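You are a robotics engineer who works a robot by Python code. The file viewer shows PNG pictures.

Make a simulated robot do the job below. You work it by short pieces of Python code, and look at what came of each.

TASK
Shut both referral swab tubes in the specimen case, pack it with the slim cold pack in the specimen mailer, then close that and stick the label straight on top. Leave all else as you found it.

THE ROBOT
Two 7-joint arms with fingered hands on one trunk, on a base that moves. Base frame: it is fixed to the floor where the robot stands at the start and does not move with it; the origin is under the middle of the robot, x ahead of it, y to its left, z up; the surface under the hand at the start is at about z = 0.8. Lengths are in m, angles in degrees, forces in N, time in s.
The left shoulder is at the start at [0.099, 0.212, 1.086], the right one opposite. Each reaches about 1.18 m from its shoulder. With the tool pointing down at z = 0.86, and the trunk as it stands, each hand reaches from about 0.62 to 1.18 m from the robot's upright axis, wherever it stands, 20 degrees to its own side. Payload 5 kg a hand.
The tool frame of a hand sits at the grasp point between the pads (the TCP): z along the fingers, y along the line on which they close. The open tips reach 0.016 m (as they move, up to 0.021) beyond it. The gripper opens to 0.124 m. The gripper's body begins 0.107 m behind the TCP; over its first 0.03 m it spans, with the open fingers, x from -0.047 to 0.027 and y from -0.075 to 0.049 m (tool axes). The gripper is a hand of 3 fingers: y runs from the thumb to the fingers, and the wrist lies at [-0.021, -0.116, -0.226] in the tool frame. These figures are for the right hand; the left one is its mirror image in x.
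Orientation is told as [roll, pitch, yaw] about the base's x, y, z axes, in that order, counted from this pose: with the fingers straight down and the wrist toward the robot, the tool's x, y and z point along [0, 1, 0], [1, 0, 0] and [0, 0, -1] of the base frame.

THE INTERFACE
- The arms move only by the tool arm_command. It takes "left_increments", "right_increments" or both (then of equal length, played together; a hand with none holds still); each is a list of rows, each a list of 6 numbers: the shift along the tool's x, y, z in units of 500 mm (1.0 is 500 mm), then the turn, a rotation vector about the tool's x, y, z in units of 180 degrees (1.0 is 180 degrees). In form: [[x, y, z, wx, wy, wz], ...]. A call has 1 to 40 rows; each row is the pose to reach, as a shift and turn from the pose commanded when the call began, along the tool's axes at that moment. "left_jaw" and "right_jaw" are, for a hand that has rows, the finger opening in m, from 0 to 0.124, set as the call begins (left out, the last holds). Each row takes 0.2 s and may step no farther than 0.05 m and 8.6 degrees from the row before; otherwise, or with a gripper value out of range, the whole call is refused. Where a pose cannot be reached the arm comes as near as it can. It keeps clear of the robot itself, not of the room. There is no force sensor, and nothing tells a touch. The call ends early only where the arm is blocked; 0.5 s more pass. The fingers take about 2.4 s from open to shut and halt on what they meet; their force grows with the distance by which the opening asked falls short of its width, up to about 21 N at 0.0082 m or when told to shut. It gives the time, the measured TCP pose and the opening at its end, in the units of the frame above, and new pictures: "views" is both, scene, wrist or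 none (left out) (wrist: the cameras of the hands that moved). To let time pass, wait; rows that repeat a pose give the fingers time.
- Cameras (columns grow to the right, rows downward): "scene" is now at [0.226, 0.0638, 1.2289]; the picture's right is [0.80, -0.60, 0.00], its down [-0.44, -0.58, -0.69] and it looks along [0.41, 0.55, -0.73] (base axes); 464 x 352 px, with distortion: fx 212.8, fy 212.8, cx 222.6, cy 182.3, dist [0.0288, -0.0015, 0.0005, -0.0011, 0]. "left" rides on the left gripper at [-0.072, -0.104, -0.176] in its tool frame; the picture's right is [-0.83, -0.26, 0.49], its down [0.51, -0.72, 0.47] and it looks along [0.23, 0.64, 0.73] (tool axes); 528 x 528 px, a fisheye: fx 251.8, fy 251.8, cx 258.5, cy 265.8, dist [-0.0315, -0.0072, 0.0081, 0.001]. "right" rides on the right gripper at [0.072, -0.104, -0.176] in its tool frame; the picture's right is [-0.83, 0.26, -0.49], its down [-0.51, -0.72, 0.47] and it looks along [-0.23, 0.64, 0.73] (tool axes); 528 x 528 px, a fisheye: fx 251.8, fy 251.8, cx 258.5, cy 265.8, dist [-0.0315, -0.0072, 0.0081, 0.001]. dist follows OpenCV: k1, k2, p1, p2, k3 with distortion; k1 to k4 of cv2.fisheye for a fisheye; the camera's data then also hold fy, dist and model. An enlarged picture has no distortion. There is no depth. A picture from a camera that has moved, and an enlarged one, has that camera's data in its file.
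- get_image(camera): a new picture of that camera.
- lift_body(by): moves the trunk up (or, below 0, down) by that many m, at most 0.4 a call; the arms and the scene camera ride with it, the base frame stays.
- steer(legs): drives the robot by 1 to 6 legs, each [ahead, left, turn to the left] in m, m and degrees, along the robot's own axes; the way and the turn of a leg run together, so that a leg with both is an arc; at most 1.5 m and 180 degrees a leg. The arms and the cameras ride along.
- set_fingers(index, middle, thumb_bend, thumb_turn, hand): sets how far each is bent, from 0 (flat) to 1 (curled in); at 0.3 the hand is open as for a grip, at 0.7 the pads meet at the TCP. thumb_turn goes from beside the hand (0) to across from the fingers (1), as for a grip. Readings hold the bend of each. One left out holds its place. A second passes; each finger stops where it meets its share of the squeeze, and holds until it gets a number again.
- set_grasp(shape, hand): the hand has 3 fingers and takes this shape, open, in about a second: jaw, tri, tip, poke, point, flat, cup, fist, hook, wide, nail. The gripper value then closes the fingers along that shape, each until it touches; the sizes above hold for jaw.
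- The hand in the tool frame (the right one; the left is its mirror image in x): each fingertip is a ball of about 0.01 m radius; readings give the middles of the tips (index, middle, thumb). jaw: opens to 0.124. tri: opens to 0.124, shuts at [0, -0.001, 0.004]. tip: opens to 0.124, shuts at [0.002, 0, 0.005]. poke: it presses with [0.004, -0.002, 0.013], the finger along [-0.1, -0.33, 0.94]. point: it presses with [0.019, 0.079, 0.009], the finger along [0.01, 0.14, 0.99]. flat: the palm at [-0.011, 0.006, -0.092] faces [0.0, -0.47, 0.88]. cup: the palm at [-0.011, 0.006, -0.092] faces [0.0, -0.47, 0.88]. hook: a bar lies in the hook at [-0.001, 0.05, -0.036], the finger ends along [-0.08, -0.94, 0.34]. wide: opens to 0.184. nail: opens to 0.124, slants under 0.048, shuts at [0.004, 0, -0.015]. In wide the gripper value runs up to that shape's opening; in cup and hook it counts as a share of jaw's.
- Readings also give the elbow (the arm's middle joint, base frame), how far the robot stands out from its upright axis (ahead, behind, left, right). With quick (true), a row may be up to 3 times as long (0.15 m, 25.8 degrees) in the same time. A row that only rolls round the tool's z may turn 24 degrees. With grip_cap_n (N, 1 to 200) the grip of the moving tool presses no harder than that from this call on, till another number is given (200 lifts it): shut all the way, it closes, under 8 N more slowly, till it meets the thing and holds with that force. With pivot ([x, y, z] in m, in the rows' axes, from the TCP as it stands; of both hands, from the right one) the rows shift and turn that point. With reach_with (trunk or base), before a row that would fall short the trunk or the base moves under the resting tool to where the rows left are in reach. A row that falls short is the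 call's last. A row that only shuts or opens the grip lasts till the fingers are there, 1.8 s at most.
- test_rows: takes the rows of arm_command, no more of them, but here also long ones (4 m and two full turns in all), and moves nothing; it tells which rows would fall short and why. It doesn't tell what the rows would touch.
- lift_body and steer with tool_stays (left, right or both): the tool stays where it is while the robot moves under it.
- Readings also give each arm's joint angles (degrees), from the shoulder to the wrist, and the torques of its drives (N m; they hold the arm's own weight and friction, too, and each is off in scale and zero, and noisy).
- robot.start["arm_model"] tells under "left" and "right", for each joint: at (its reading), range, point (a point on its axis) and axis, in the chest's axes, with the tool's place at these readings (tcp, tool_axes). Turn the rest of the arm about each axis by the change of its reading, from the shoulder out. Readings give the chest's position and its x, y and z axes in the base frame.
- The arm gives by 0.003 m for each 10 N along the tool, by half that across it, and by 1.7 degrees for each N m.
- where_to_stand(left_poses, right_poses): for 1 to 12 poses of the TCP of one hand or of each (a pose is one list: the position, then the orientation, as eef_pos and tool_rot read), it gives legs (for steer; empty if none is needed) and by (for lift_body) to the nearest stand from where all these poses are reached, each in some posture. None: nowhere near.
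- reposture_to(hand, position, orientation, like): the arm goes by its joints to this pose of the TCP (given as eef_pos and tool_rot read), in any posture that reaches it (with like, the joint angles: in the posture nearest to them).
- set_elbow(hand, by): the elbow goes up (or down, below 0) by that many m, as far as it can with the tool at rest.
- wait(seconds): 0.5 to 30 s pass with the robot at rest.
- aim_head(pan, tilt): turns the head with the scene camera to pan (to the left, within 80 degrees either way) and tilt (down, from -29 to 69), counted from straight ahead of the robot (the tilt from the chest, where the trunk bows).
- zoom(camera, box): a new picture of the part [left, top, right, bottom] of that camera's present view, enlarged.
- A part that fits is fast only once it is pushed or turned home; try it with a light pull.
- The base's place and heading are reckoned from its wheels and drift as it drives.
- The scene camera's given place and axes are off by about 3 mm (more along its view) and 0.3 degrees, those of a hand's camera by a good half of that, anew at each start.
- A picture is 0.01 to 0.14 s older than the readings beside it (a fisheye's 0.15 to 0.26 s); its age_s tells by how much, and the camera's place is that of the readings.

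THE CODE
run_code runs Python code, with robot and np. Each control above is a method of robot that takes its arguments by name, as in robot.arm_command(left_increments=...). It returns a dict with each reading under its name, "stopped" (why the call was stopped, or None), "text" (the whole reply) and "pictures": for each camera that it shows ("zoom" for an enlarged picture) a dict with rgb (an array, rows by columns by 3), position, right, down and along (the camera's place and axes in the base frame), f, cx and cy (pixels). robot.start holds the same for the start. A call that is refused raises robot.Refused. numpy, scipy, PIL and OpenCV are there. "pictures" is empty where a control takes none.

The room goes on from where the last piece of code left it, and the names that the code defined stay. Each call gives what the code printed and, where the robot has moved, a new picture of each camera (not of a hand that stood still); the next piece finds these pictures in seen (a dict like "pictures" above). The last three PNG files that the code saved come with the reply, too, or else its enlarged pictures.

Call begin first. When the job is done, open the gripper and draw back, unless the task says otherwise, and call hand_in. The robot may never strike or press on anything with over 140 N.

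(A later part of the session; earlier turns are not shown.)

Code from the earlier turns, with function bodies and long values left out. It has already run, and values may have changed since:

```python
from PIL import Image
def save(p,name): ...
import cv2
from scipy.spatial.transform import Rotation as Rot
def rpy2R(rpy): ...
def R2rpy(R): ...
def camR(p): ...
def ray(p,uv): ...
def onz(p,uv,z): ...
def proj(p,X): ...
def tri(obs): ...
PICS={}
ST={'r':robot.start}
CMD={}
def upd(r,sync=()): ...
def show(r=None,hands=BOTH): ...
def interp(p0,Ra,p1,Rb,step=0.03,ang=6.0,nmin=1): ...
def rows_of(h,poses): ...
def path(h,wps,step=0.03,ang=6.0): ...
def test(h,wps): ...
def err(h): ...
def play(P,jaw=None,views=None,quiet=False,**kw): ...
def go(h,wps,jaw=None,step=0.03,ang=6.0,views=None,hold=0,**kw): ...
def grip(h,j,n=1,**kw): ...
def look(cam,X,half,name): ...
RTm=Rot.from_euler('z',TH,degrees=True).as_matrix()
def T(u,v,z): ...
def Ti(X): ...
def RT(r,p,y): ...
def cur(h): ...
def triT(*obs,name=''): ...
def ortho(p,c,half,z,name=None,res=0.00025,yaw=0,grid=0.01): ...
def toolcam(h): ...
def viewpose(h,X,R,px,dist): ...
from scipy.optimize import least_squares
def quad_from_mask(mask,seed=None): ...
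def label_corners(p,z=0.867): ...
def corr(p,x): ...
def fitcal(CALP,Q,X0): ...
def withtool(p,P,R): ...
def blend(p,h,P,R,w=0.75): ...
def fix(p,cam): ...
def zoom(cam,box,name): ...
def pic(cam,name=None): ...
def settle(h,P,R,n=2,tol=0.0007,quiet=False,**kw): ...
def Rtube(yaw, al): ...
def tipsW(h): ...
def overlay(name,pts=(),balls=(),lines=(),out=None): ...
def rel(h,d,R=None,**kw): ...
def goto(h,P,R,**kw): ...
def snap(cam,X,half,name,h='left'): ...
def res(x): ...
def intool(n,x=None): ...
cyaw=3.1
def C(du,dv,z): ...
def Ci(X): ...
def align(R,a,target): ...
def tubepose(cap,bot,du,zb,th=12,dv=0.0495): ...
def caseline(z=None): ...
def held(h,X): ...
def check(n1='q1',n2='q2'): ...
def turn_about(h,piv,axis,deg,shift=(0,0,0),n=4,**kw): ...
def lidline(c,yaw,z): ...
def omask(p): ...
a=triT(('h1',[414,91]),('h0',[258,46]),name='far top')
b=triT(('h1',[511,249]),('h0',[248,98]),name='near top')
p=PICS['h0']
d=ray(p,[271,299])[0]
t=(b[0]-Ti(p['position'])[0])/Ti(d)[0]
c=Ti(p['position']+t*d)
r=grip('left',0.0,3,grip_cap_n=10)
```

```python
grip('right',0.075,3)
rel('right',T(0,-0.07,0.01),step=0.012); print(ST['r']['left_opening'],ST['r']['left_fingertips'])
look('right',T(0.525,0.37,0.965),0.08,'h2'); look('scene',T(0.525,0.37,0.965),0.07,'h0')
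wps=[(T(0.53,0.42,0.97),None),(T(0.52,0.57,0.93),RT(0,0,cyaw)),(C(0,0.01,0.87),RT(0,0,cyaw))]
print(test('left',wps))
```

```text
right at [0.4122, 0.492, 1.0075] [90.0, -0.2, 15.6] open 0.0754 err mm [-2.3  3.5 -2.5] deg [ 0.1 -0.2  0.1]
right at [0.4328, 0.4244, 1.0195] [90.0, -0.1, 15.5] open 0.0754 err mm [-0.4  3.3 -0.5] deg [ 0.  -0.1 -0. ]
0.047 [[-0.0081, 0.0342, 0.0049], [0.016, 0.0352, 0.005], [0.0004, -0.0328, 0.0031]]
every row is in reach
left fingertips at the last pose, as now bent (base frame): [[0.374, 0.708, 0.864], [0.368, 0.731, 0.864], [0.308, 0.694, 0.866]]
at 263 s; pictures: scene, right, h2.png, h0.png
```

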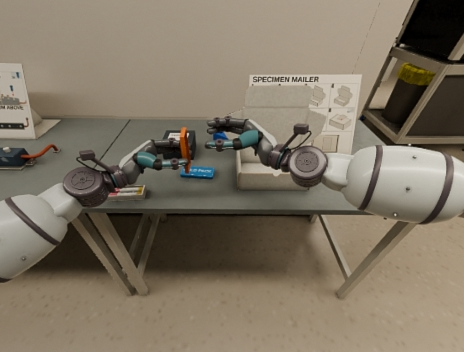

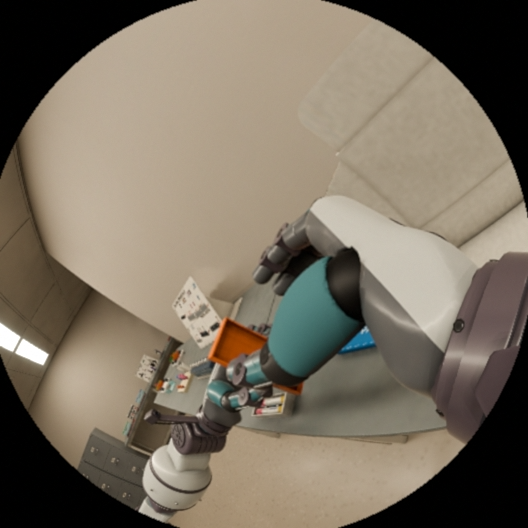

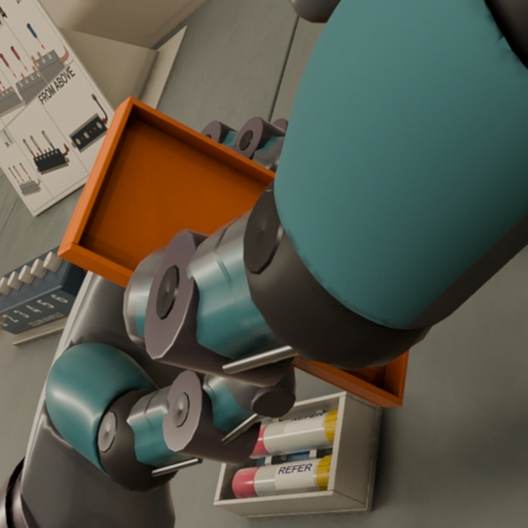

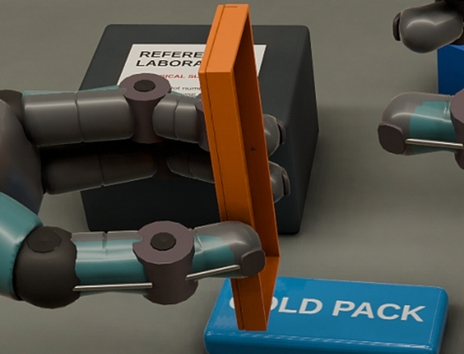

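```python
r=go('left',wps,step=0.015,ang=4,hold=1); print(r['left_opening'])
w2=[(T(0.50,0.28,1.02),RT(20,0,40)),(T(0.56,0.31,0.92),RT(0,0,60))]
print(test('right',w2)); go('right',w2,jaw=0.03,hold=1); show()
snap('left',C(0,-0.01,0.845),0.07,'g0'); snap('scene',C(0,0,0.845),0.08,'g1'); snap('right',C(0,0,0.845),0.075,'g2')
```

```text
left at [0.3388, 0.7038, 0.867] [0.1, 0.0, 18.5] open 0.0463 err mm [ 0.1  0.7 -3. ] deg [ 0.1  0.  -0.1]
0.0463
every row is in reach
right fingertips at the last pose, as now bent (base frame): [[0.46, 0.497, 0.915], [0.483, 0.492, 0.915], [0.444, 0.402, 0.916]]
right at [0.4556, 0.4489, 0.9184] [0.0, 0.1, 75.6] open 0.0283 err mm [-1.2  0.5 -1.6] deg [-0.1  0.   0.1]
t 274.7 stopped None base [-0.2838, 0.1897, 15.6]
  left [0.3395, 0.7038, 0.8681] [0.1, 0.0, 18.5] open 0.0463 J [99.9, 67.0, -69.0, 115.8, 52.4, -70.2, 54.2] elb [-0.1733, 0.885, 1.0721]
  right [0.4556, 0.4489, 0.9184] [0.0, 0.1, 75.6] open 0.0283 J [140.1, 29.4, -113.8, 95.7, 102.6, -36.8, 1.9] elb [0.3159, -0.0761, 1.2617]
at 275 s; pictures: scene, right, left, g0.png, g1.png, g2.png
```

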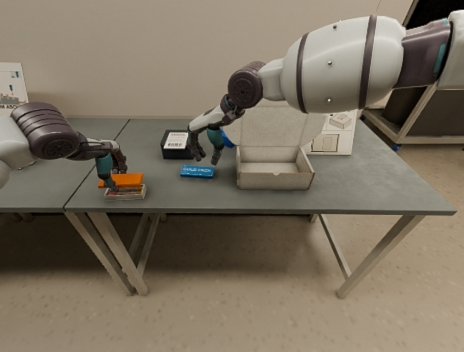

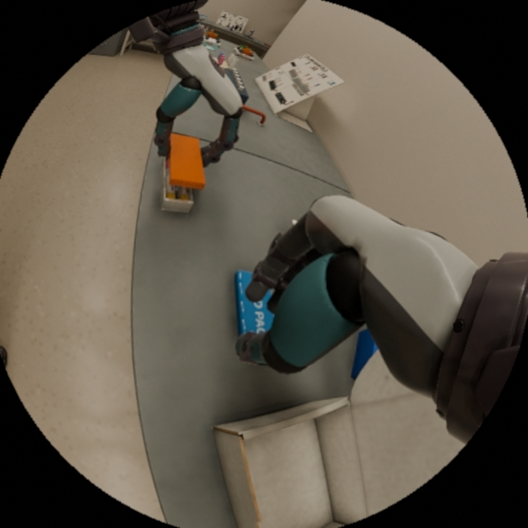

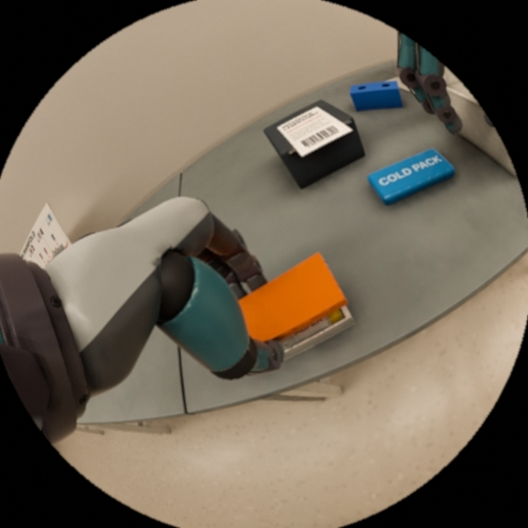

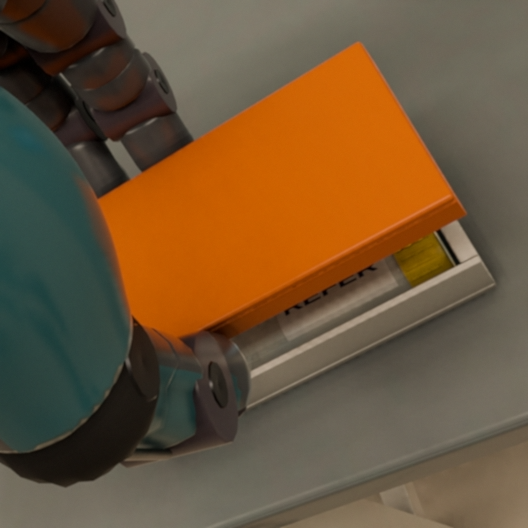

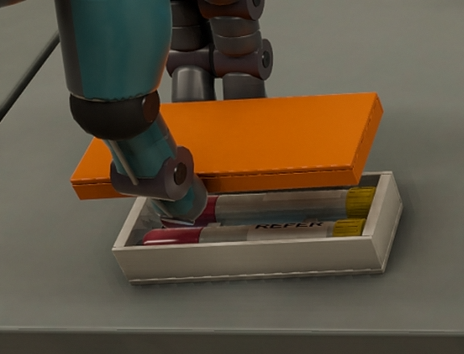

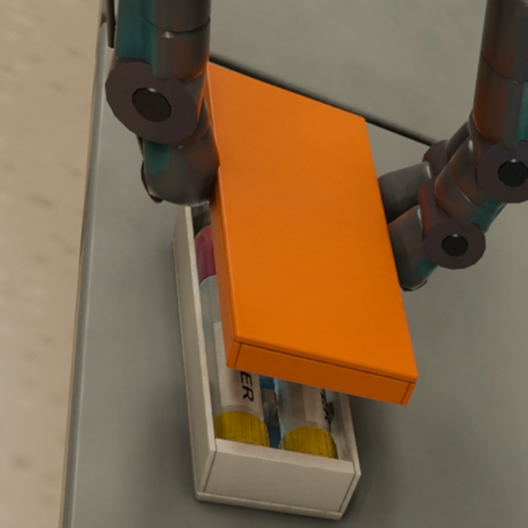

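```python
LIDH=np.array([0.0255,0.06075,0.0113]); CASEH=np.array([0.0225,0.0578,0.022])
def corner(code,H): return np.array([{'f':1,'n':-1}[code[0]]*H[0],{'l':1,'r':-1}[code[1]]*H[1],{'t':H[2],'b':0}[code[2]]])
def lidpt(x,code): return T(*(x[:3]+Rot.from_euler('xyz',x[3:6],degrees=True).apply(corner(code,LIDH))))
def casept(x,code): return T(*(np.r_[x[6:8],0.8]+Rot.from_euler('z',x[8],degrees=True).apply(corner(code,CASEH))))
def fitlid(obs,x0):
    names=list(obs)
    def res(x):
        out=[]
        for i,n in enumerate(names):
            p=corr(PICS[n],x[9+6*i:15+6*i])
            for k,uv in obs[n].items():
                X=lidpt(x,k[1:]) if k[0]=='L' else casept(x,k[1:]); out+=list((proj(p,X)-uv)/1.5)
            out+=list(x[9+6*i:12+6*i]/np.radians(0.25))+list(x[12+6*i:15+6*i]/0.002)
        return np.array(out)
    s=least_squares(res,np.r_[x0,np.zeros(6*len(names))]); x=s.x
    print('rms',np.sqrt((s.fun**2).mean()).round(2),'max',abs(s.fun).max().round(1)); print('lid',x[:6],'case',x[6:9])
    d=Rot.from_euler('z',-x[8],degrees=True).apply(x[:3]-np.r_[x[6:8],0.822]); print('lid rim rel. case top (mm)',(d*1000).round(1),'roll,pitch,dyaw',x[3].round(2),x[4].round(2),(x[5]-x[8]).round(2))
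    return x
obs={'g0':{'Lfrt':[360,41],'Lnrt':[455,196],'Lnrb':[467,214],'Cnrt':[480,256],'Cnrb':[495,285]},
'g1':{'Lfrt':[377,93],'Lnrt':[353,166],'Lnrb':[359,184],'Lnlt':[71,179],'Lnlb':[78,198],'Lfrb':[383,110],'Cnlt':[111,249],'Cnrt':[371,237],'Cfrt':[391,171],'Cnlb':[131,285],'Cnrb':[385,273],'Cfrb':[403,203]},
'g2':{'Lnrt':[234,340],'Lnrb':[227,366],'Lfrt':[419,379],'Lfrb':[407,405],'Lflt':[364,117],'Lnlt':[206,61],'Cnrt':[211,447],'Cfrt':[361,470],'Cnrb':[196,499],'Cfrb':[341,521]}}
xf=fitlid(obs,[0.515,0.577,0.86,0,0,3,0.515,0.577,3]); print(Ti(ST['r']['left_eef_pos']))
```

```text
rms 0.85 max 2.9
lid [ 0.517   0.5755  0.8561 -1.1763 -0.0754  3.0372] case [0.5155 0.5761 4.1419]
lid rim rel. case top (mm) [ 1.5 -0.7 34.1] roll,pitch,dyaw -1.18 -0.08 -1.1
[0.5152 0.5875 0.8681]
at 275 s; pictures: none, as the robot has not moved
```

```python
def lidmove(x,dz,**kw):
    c=T(*x[:3]); Rl=RTm@Rot.from_euler('xyz',x[3:6],degrees=True).as_matrix(); Rt=RTm@Rot.from_euler('z',x[8],degrees=True).as_matrix()
    Q=Rt@Rl.T; tgt=T(x[6],x[7],0.822+dz); p0,Ra=CMD['left']
    return go('left',[(tgt+Q@(p0-c),Q@Ra)],**kw)
lidmove(xf,0.004,step=0.005,hold=1)
snap('left',C(0,-0.02,0.825),0.06,'g0'); snap('scene',C(0,0,0.825),0.075,'g1'); snap('right',C(0,-0.02,0.825),0.06,'g2')
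```

```text
left at [0.3393, 0.7047, 0.8392] [1.3, 0.0, 19.5] open 0.0463 err mm [ 2.3  1.8 -0.9] deg [ 0.1 -0.  -0.2]
at 276 s; pictures: scene, left, g0.png, g1.png, g2.png
```

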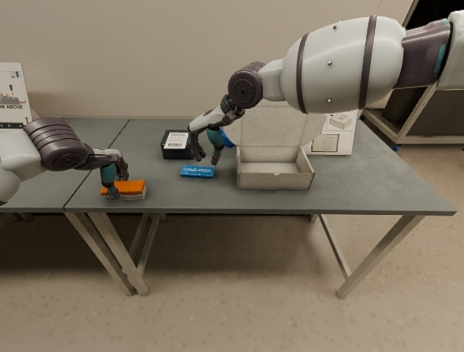

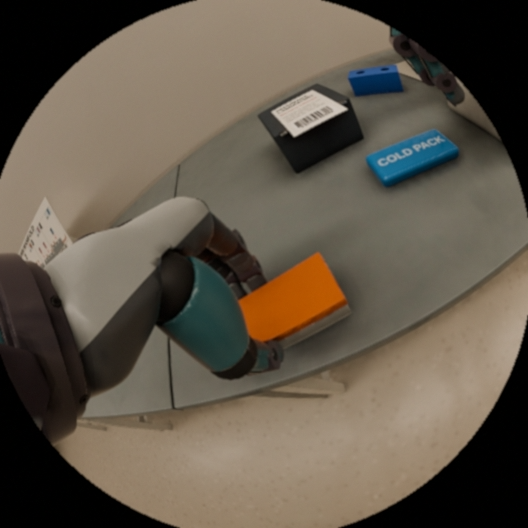

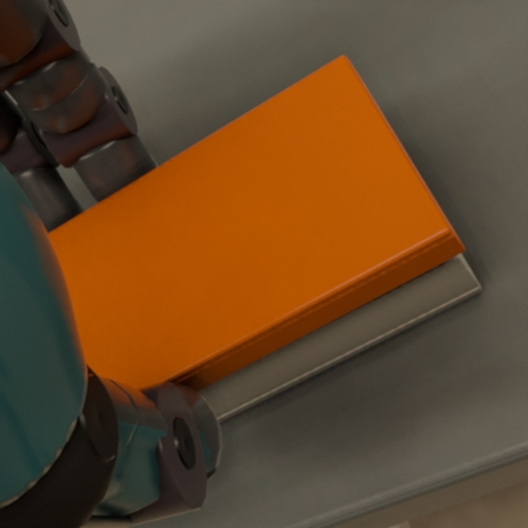

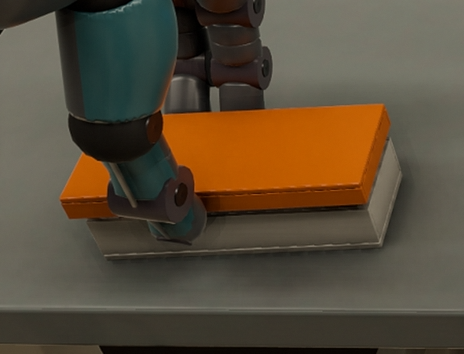

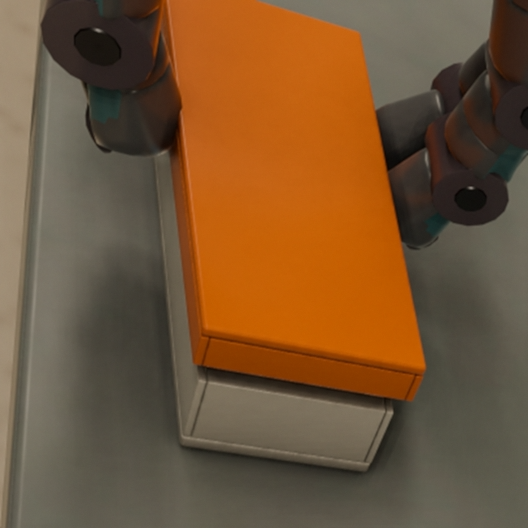

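```python
obs={'g0':{'Lfrt':[345,54.5],'Lnrt':[451,230],'Lnrb':[465.5,250],'Cnrb':[482,290]},
'g1':{'Lfrt':[384,103],'Lnrt':[360,186],'Lnrb':[366,205],'Lnlt':[60,199.5],'Lnlb':[68,218],'Lfrb':[390,123],'Cnlt':[86,221.5],'Cnrt':[367,208],'Cfrt':[390,137],'Cnlb':[106,259],'Cnrb':[382,247],'Cfrb':[403,171]},
'g2':{'Lnrt':[201,331.5],'Lnrb':[194,364.5],'Lfrt':[425,371],'Lfrb':[412,402],'Lflt':[359,31],'Cnrt':[198,377],'Cfrt':[393.5,410],'Cnrb':[179,445],'Cfrb':[366,473]}}
xf=fitlid(obs,xf[:9])
def drawfit(x,names,sc=2):
    for i,n in enumerate(names):
        p=corr(PICS[n],x[9+6*i:15+6*i]); im=cv2.resize(np.asarray(p['rgb']).astype(np.uint8),None,fx=sc,fy=sc,interpolation=cv2.INTER_CUBIC)
        for f,col in ((lidpt,(0,255,255)),(casept,(0,255,0))):
            for a in 'fn':
                for b in 'lr':
                    for c in 'tb':
                        u=(proj(p,f(x,a+b+c))+0.5)*sc-0.5; cv2.circle(im,(int(round(u[0])),int(round(u[1]))),2,col,-1)
        Image.fromarray(im).save(n+'.png')
drawfit(xf,list(obs))
```

```text
rms 0.85 max 2.6
lid [ 0.5159  0.5775  0.8278 -0.118   0.1895  4.1343] case [0.5163 0.5759 3.4088]
lid rim rel. case top (mm) [-0.3  1.6  5.8] roll,pitch,dyaw -0.12 0.19 0.73
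at 276 s; pictures: g0.png, g1.png, g2.png
```

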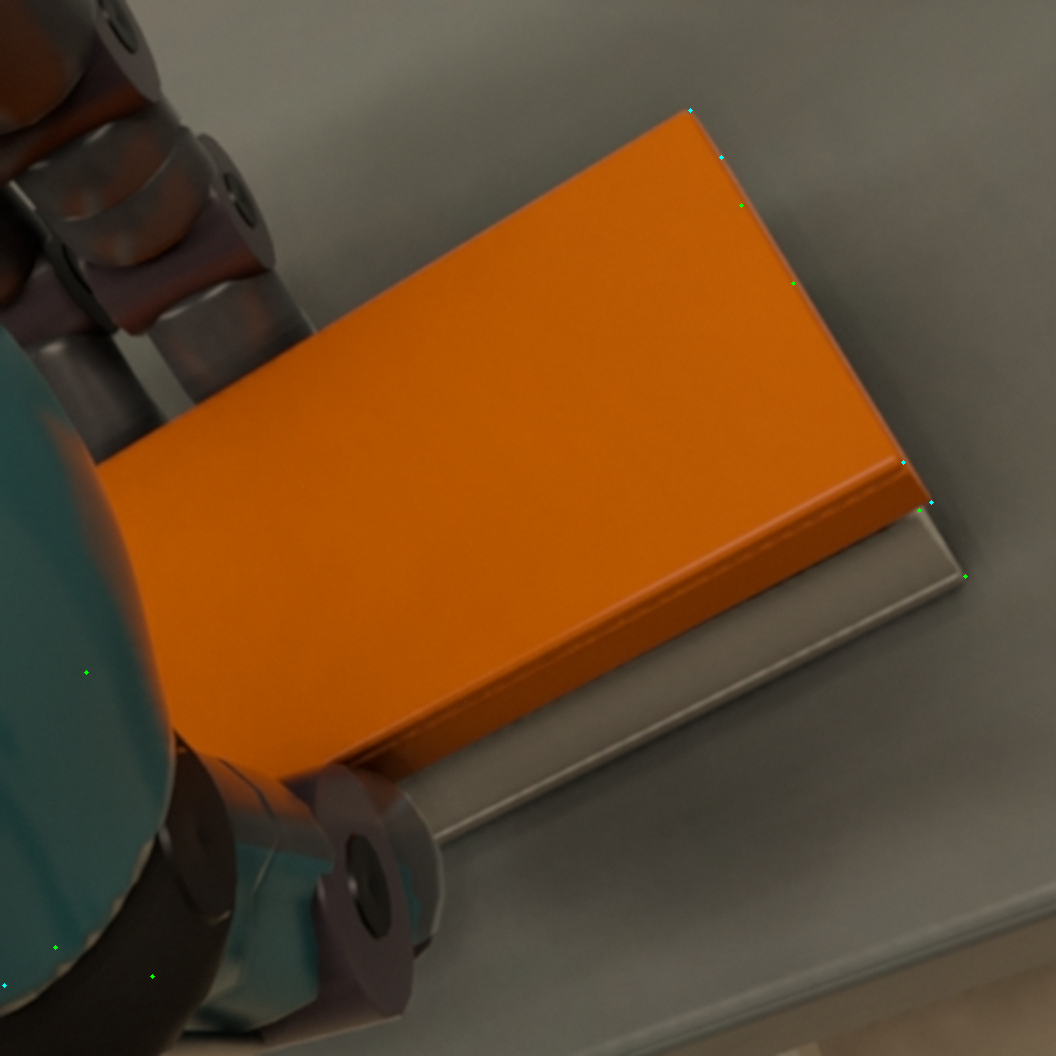

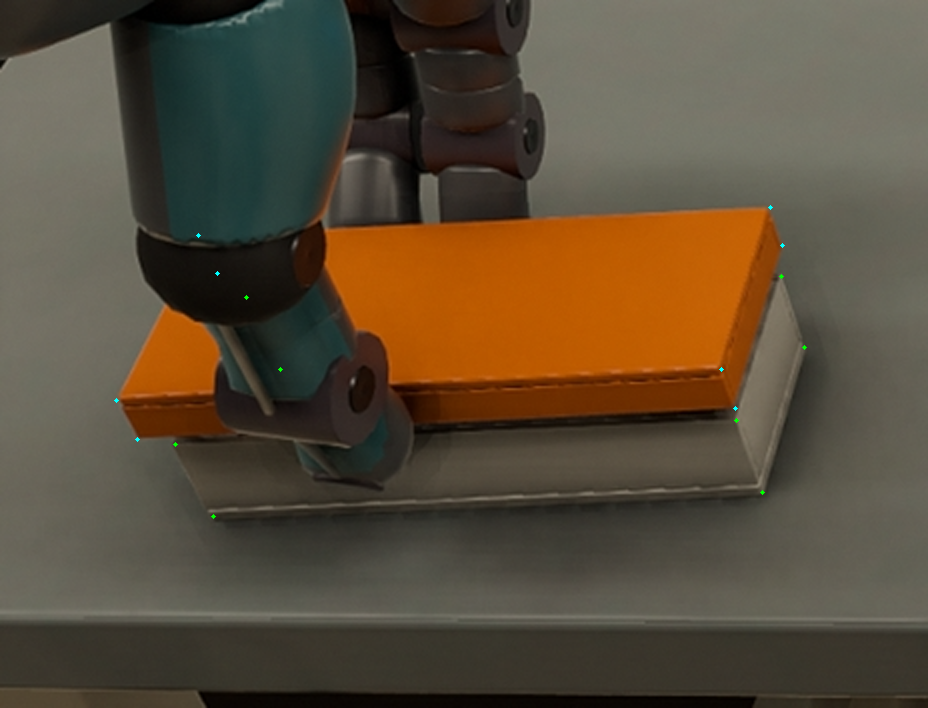

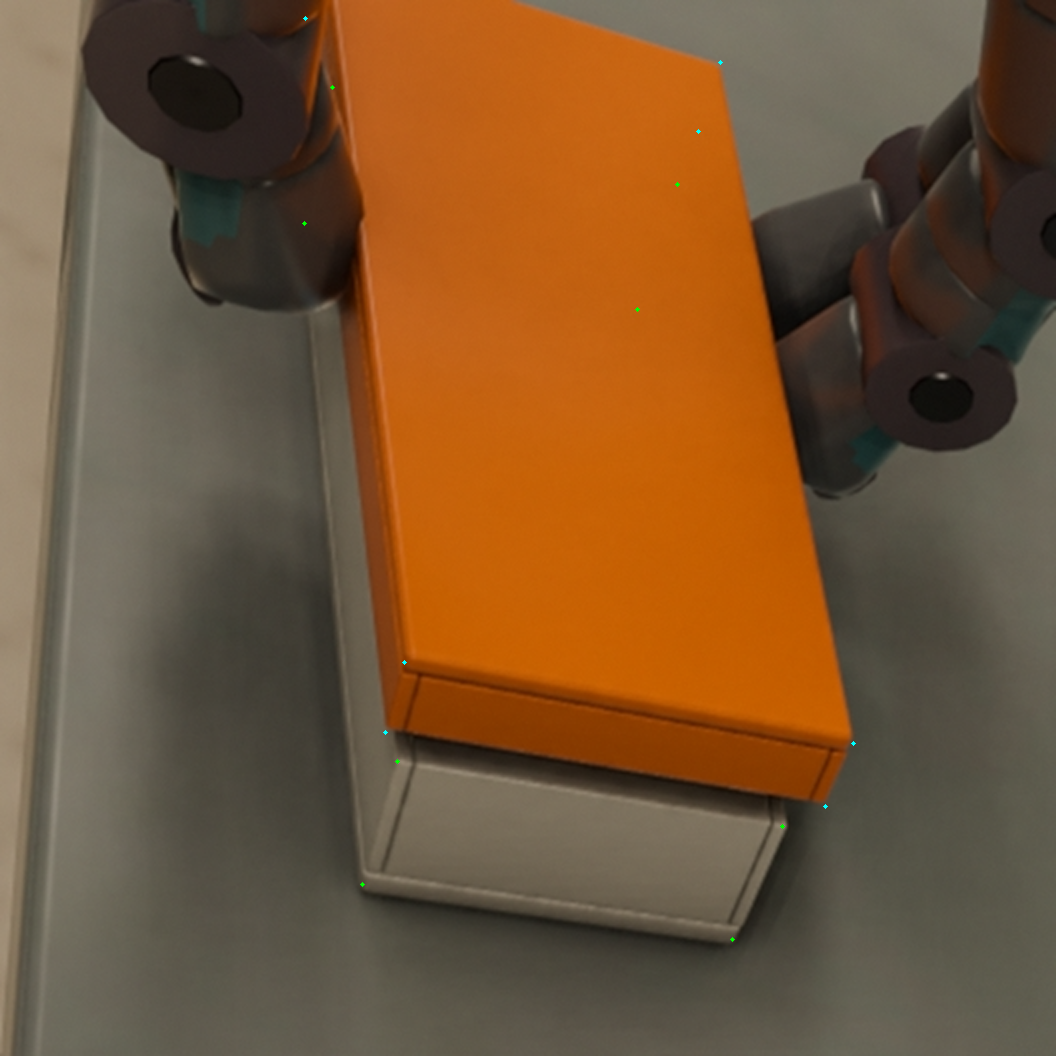

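```python
lidmove(xf,0.002,step=0.002,hold=1)
snap('left',C(0,-0.02,0.825),0.06,'g0'); snap('scene',C(0,0,0.825),0.075,'g1'); snap('right',C(0,-0.02,0.825),0.06,'g2')
def big(n,sc=2): Image.fromarray(cv2.resize(np.asarray(PICS[n]['rgb']).astype(np.uint8),None,fx=sc,fy=sc,interpolation=cv2.INTER_CUBIC)).save(n+'.png')
for n in ('g0','g1','g2'): big(n)
```

```text
left at [0.3378, 0.7024, 0.8368] [1.3, -0.1, 18.9] open 0.0463 err mm [-0.   0.9  0.5] deg [ 0.   0.  -0.1]
at 277 s; pictures: scene, left, g0.png, g1.png, g2.png
```

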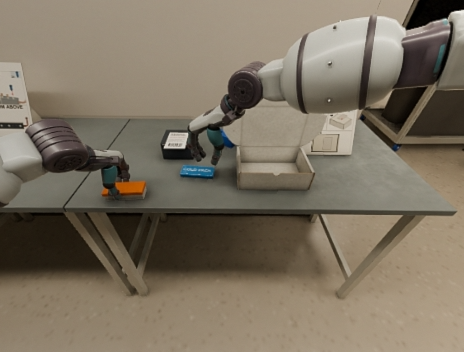

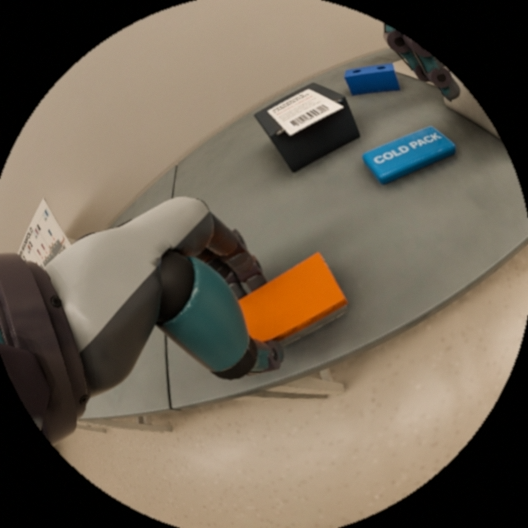

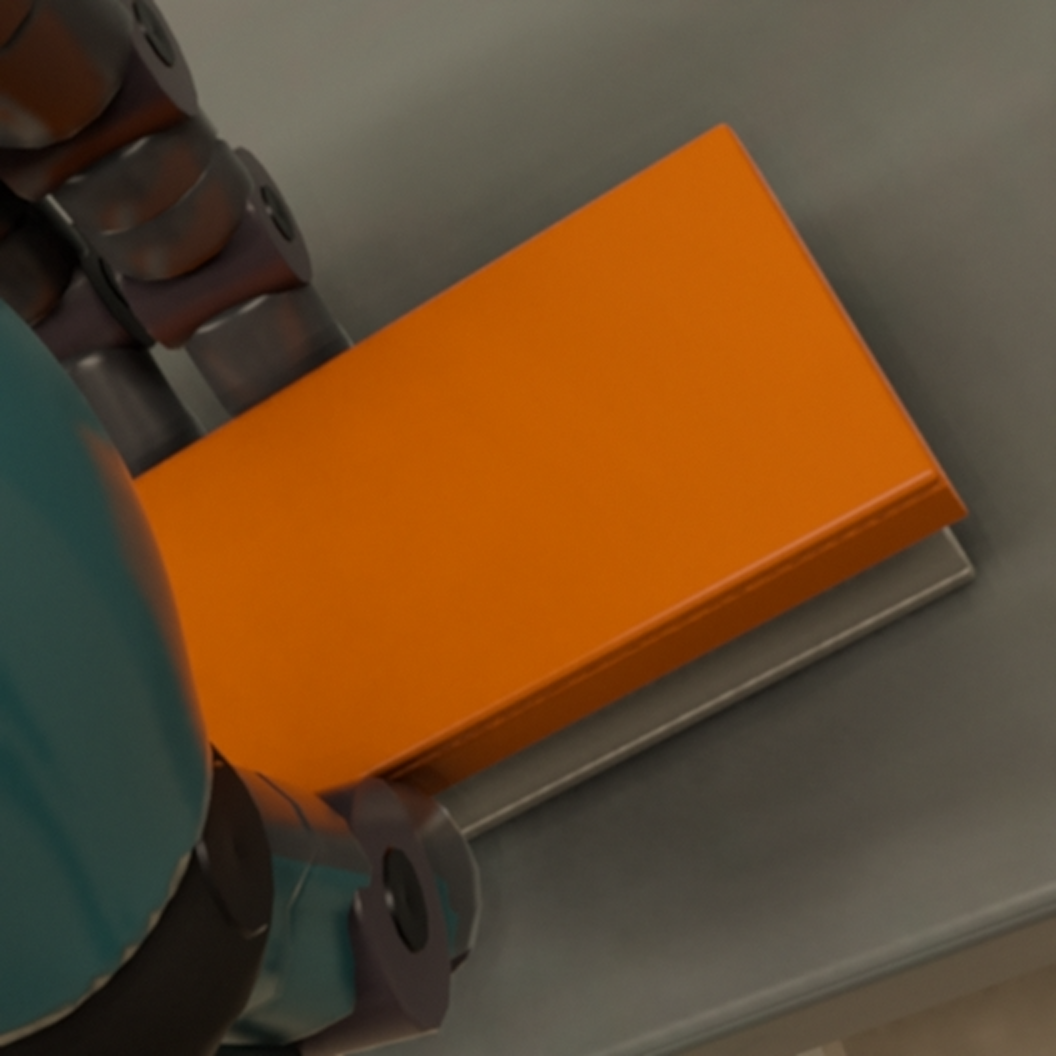

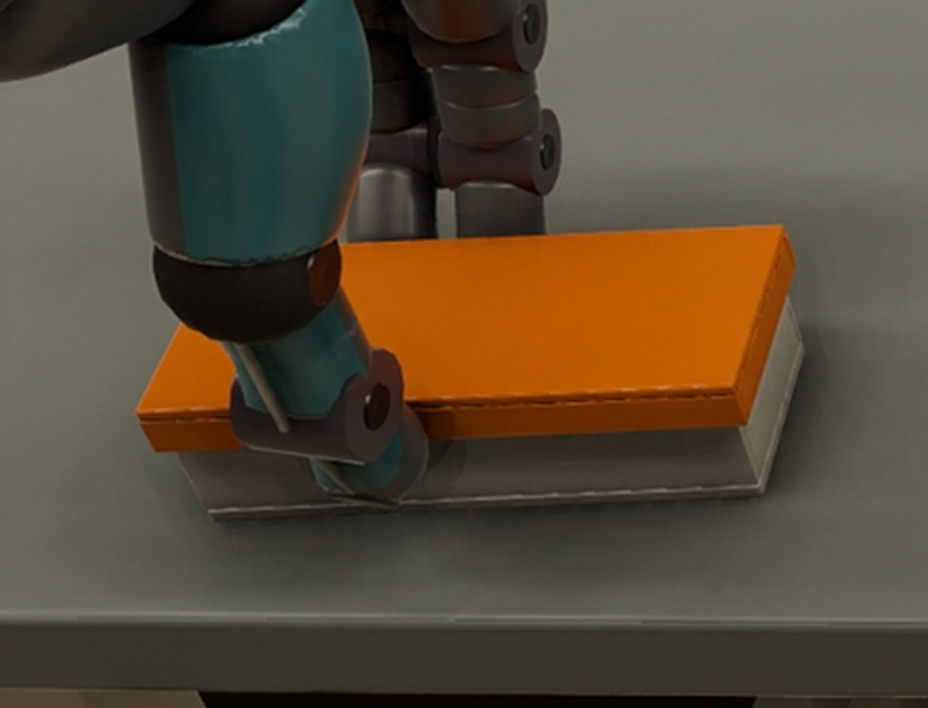

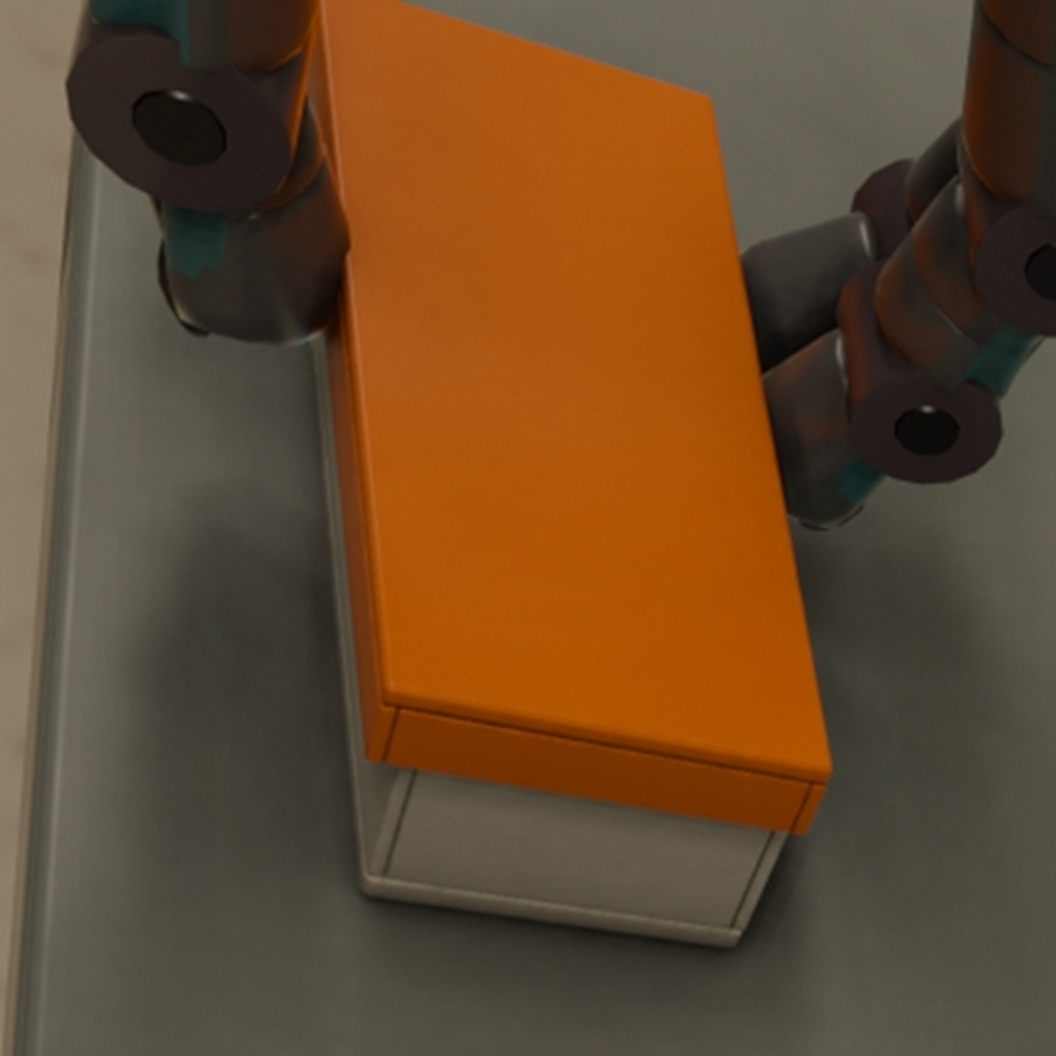

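```python
def half(o): return {n:{k:(np.array(v)+0.5)/2-0.5 for k,v in d.items()} for n,d in o.items()}
obs=half({'g0':{'Lfrt':[727,122],'Lnrt':[938,473],'Lnrb':[968,514],'Cnrb':[976,576]},
'g1':{'Lfrt':[784,224],'Lnrt':[735,388],'Lnrb':[748,425],'Lnlt':[136,413],'Lnlb':[156,452],'Lfrb':[796,265],'Cnlb':[216,521],'Cnrb':[765,493],'Cfrb':[805,347]},
'g2':{'Lnrt':[383,694],'Lnrb':[367,760],'Lfrt':[832,773],'Lfrb':[806,835],'Lflt':[712,97],'Cnrb':[361,892],'Cfrb':[737,948]}})
xf=fitlid(obs,xf[:9])
```

```text
rms 0.5 max 1.3
lid [ 0.515   0.5755  0.8254 -0.3992  0.177   3.5211] case [0.5164 0.576  3.6789]
lid rim rel. case top (mm) [-1.4 -0.4  3.4] roll,pitch,dyaw -0.4 0.18 -0.16
at 277 s; pictures: none, as the robot has not moved
```

```python
rel('left',T(0.0014,0.0002,-0.002),hold=1)
snap('left',C(0,-0.02,0.825),0.06,'g0'); snap('scene',C(0,0,0.825),0.075,'g1'); snap('right',C(0,-0.02,0.825),0.06,'g2')
for n in ('g0','g1','g2'): big(n)
```

```text
left at [0.3389, 0.7046, 0.8345] [1.3, -0.1, 18.9] open 0.0464 err mm [-0.2  2.6  0.2] deg [ 0.   0.  -0.1]
at 278 s; pictures: scene, g0.png, g1.png, g2.png
```

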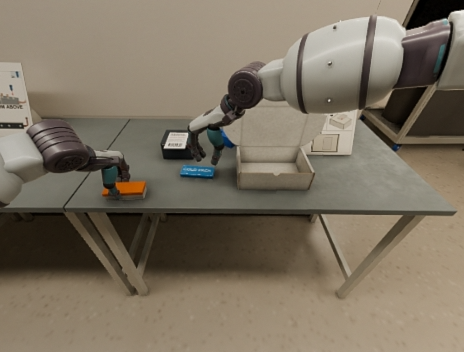

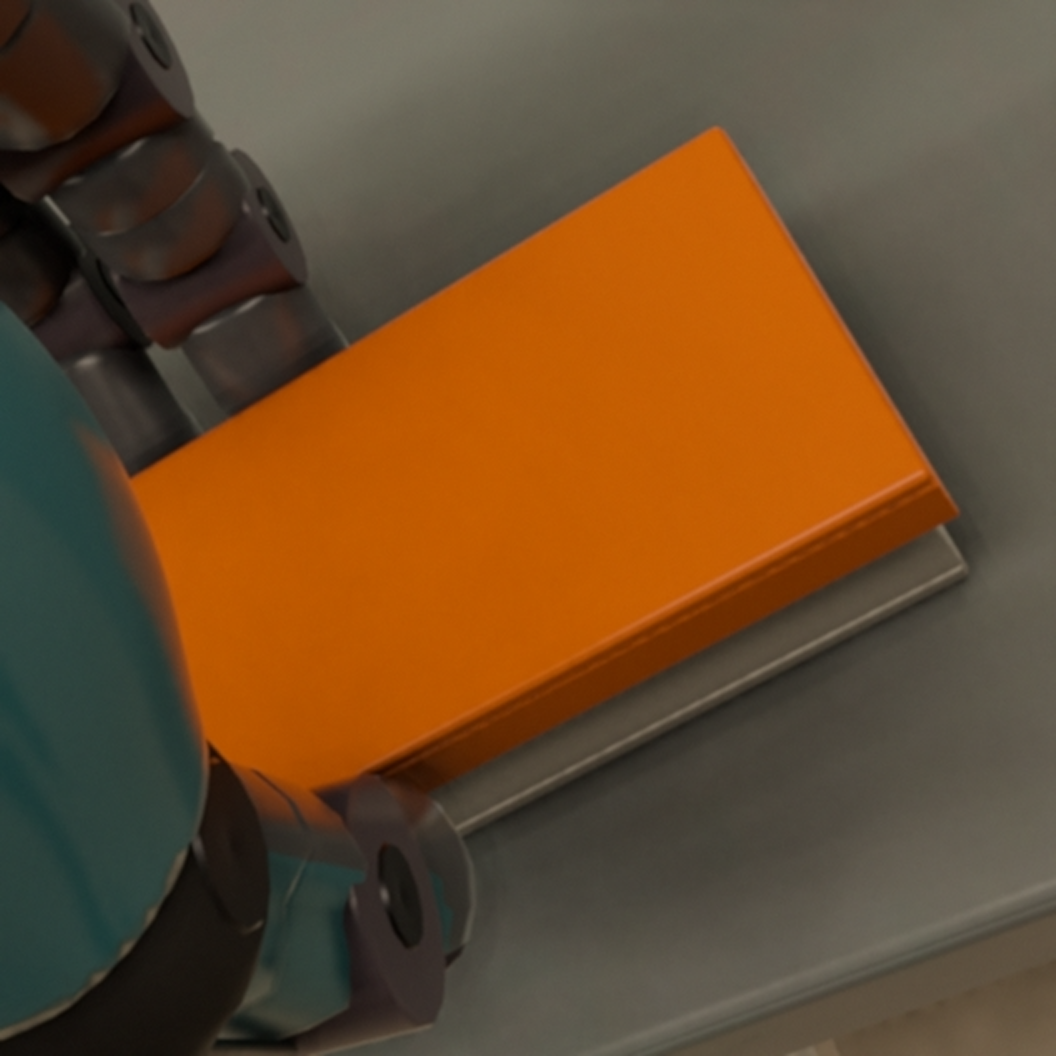

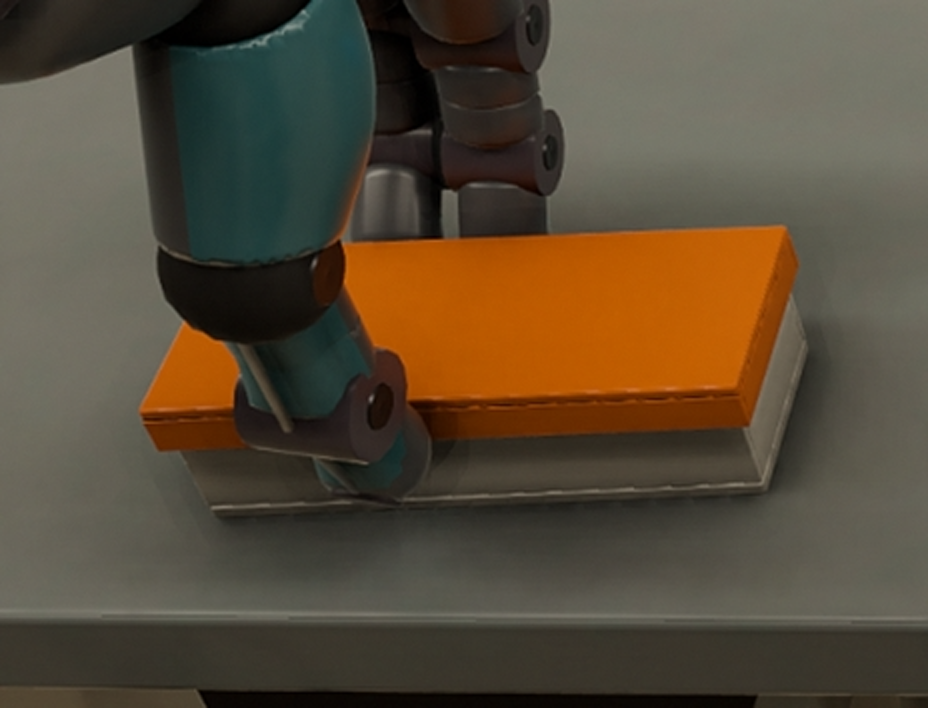

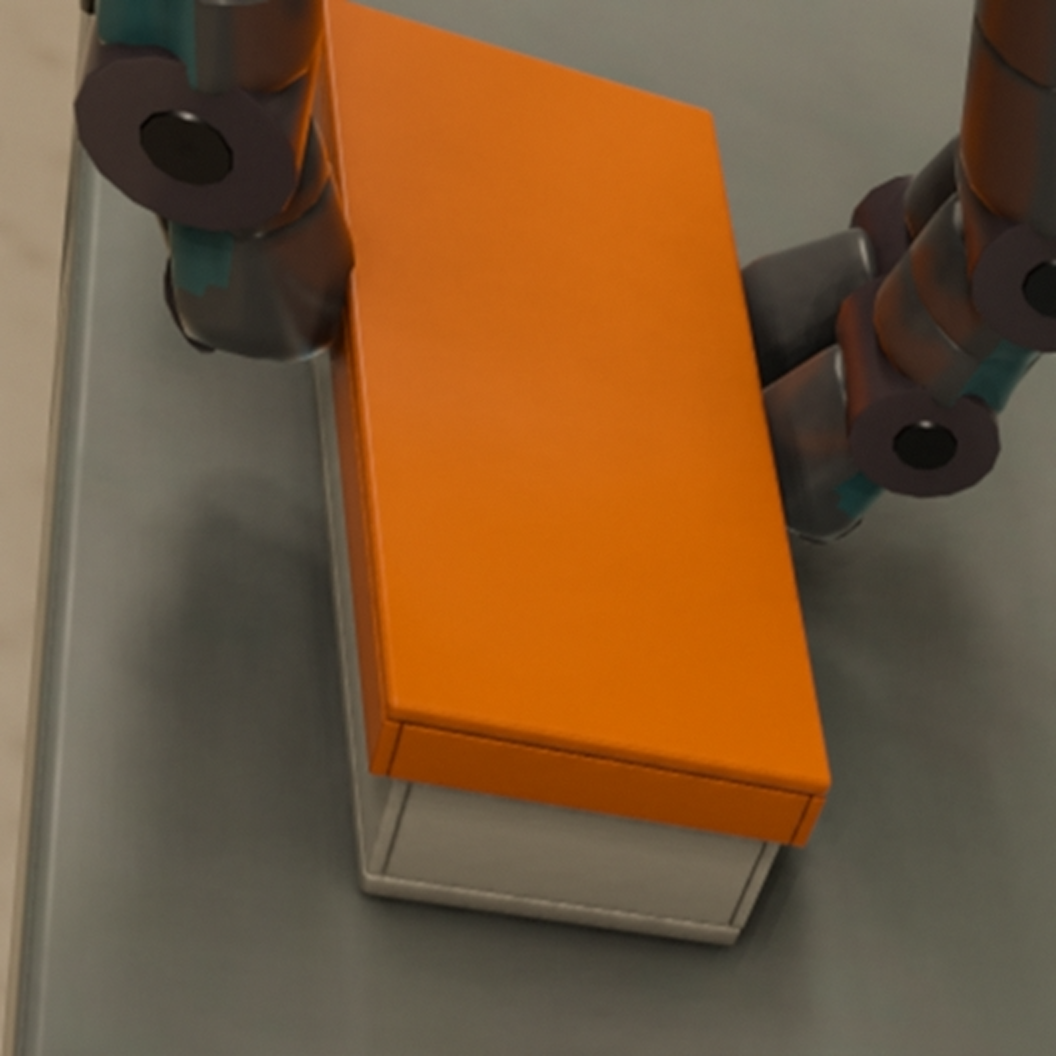

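```python
rel('left',T(0,0,-0.0055),step=0.0015,hold=1); print(ST['r']['left_fingertips'])
snap('left',C(0,-0.02,0.825),0.06,'g0'); snap('scene',C(0,0,0.825),0.075,'g1'); snap('right',C(0,-0.02,0.825),0.06,'g2')
for n in ('g0','g1','g2'): big(n)
```

```text
left at [0.3389, 0.7028, 0.8318] [1.3, -0.7, 19.0] open 0.0464 err mm [-0.2  0.8  3. ] deg [ 0.2 -0.6  0. ]
[[-0.0081, 0.0342, 0.0049], [0.0147, 0.0338, 0.0051], [0.0002, -0.0334, 0.003]]
at 279 s; pictures: scene, g0.png, g1.png, g2.png
```

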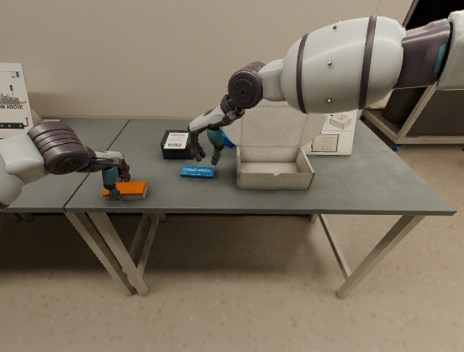

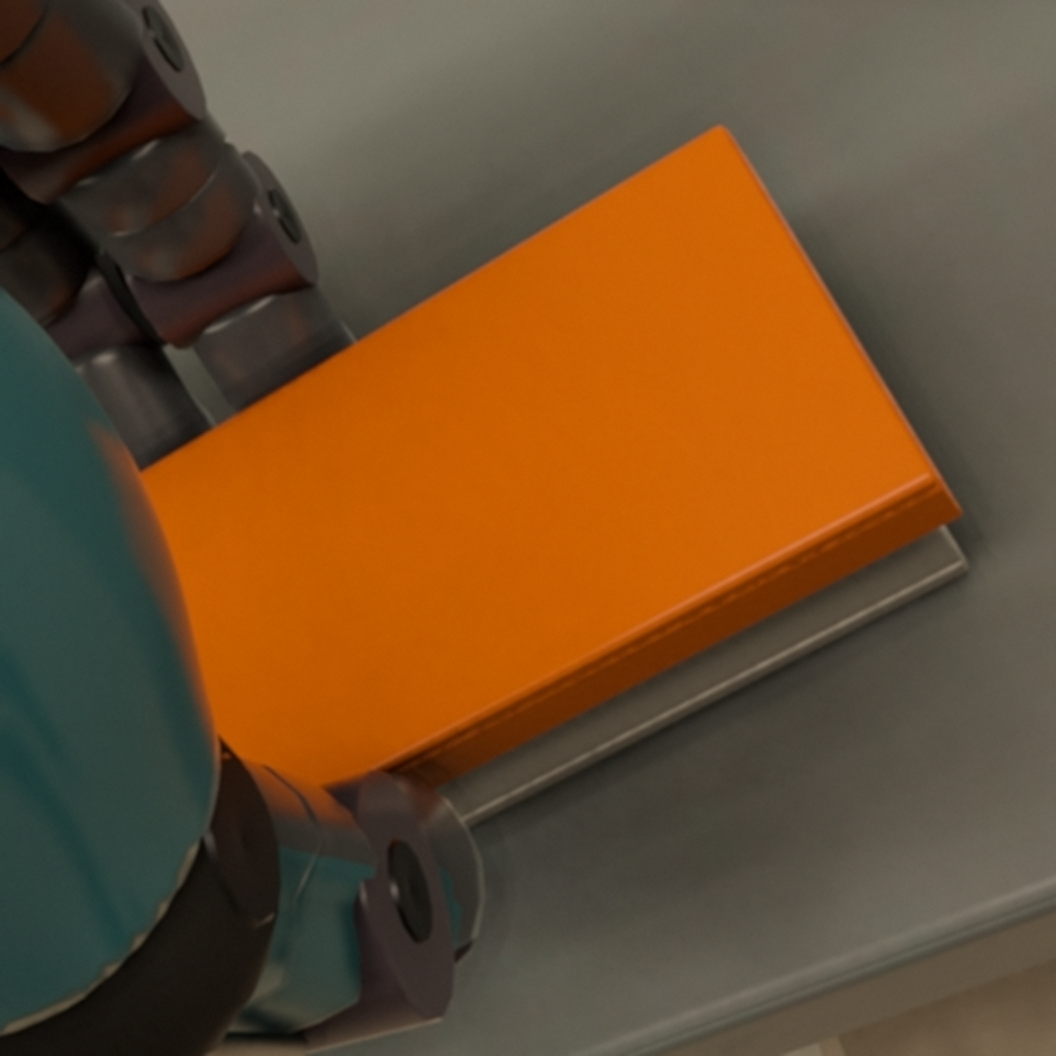

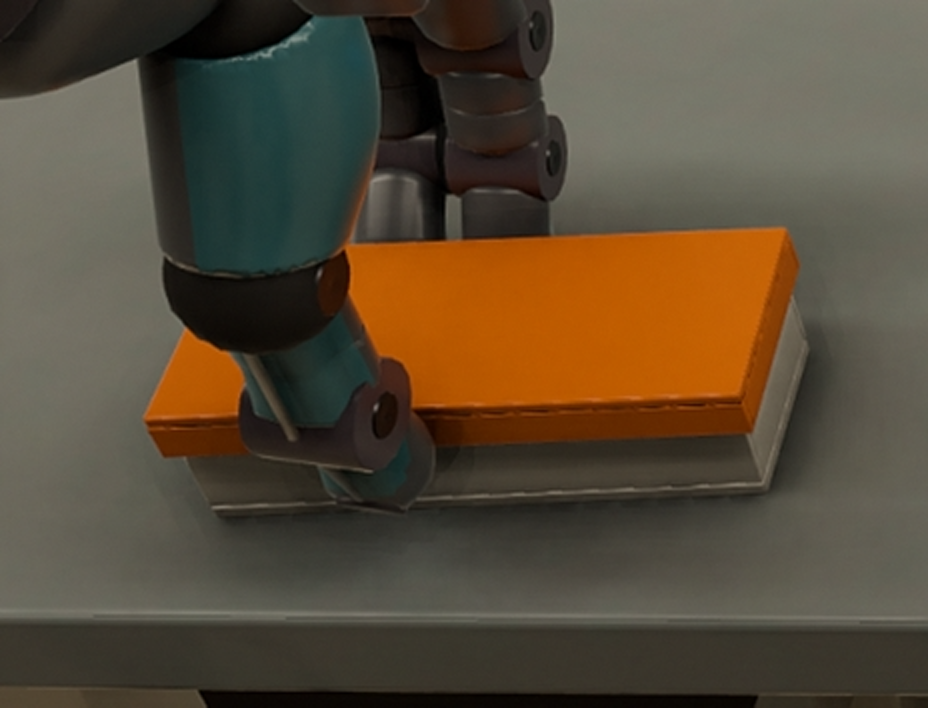

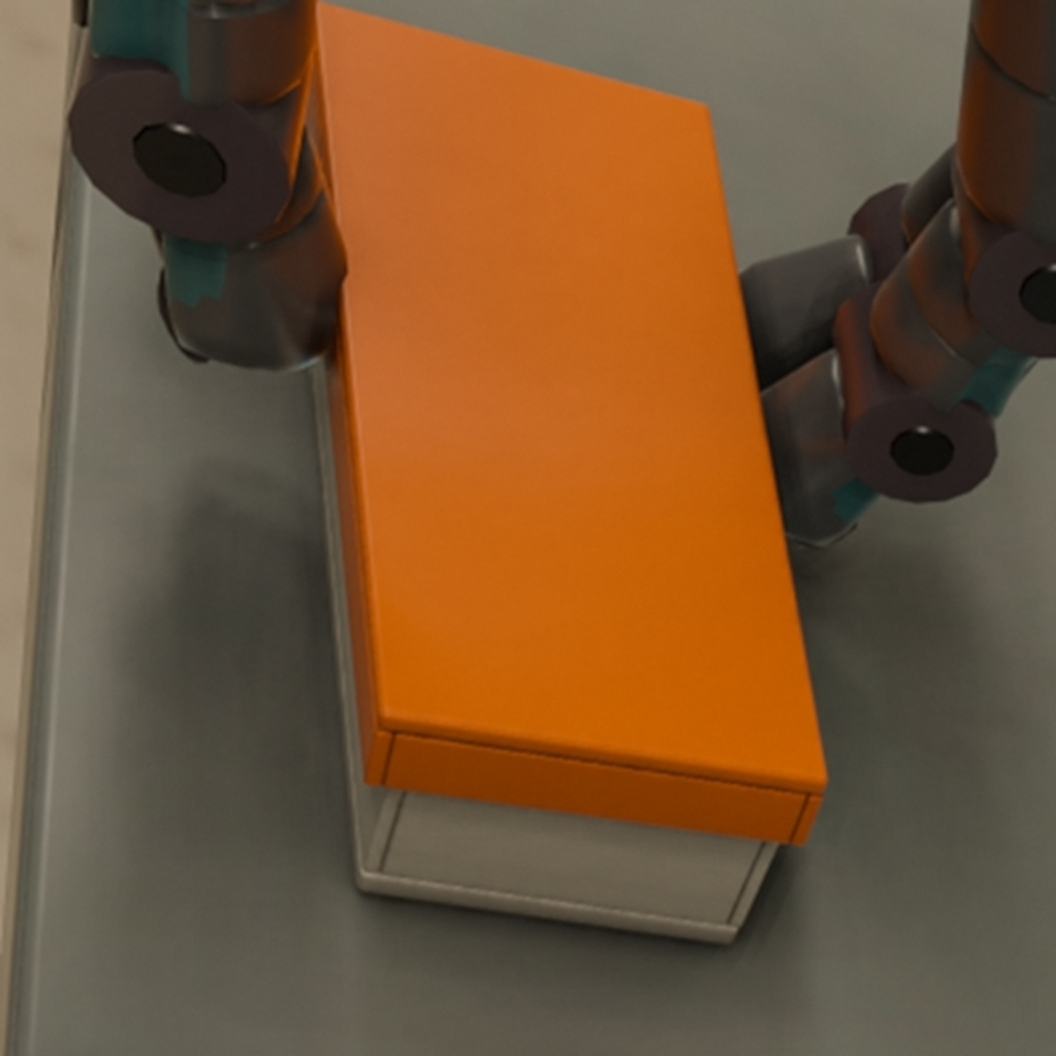

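```python
p0,Ra=CMD['left']
play({'left':[(p0+T(0.0005,0,0.0015),Ra),(p0+T(0.0012,0,0.002),Ra),(p0+T(0.0018,0,0.002),Ra),(p0+T(0.0022,0,0.0015),Ra),(p0+T(0.0022,0,0.0),Ra),(p0+T(0.0022,0,0.0),Ra)]})
snap('scene',C(0,0,0.825),0.075,'g1'); snap('right',C(0,-0.02,0.825),0.06,'g2')
for n in ('g1','g2'): big(n)
```

```text
left at [0.3427, 0.7045, 0.8273] [1.4, -0.2, 19.0] open 0.047 err mm [ 1.5  1.9 -1.5] deg [ 0.1 -0.   0. ]
at 280 s; pictures: scene, left, g1.png, g2.png
```

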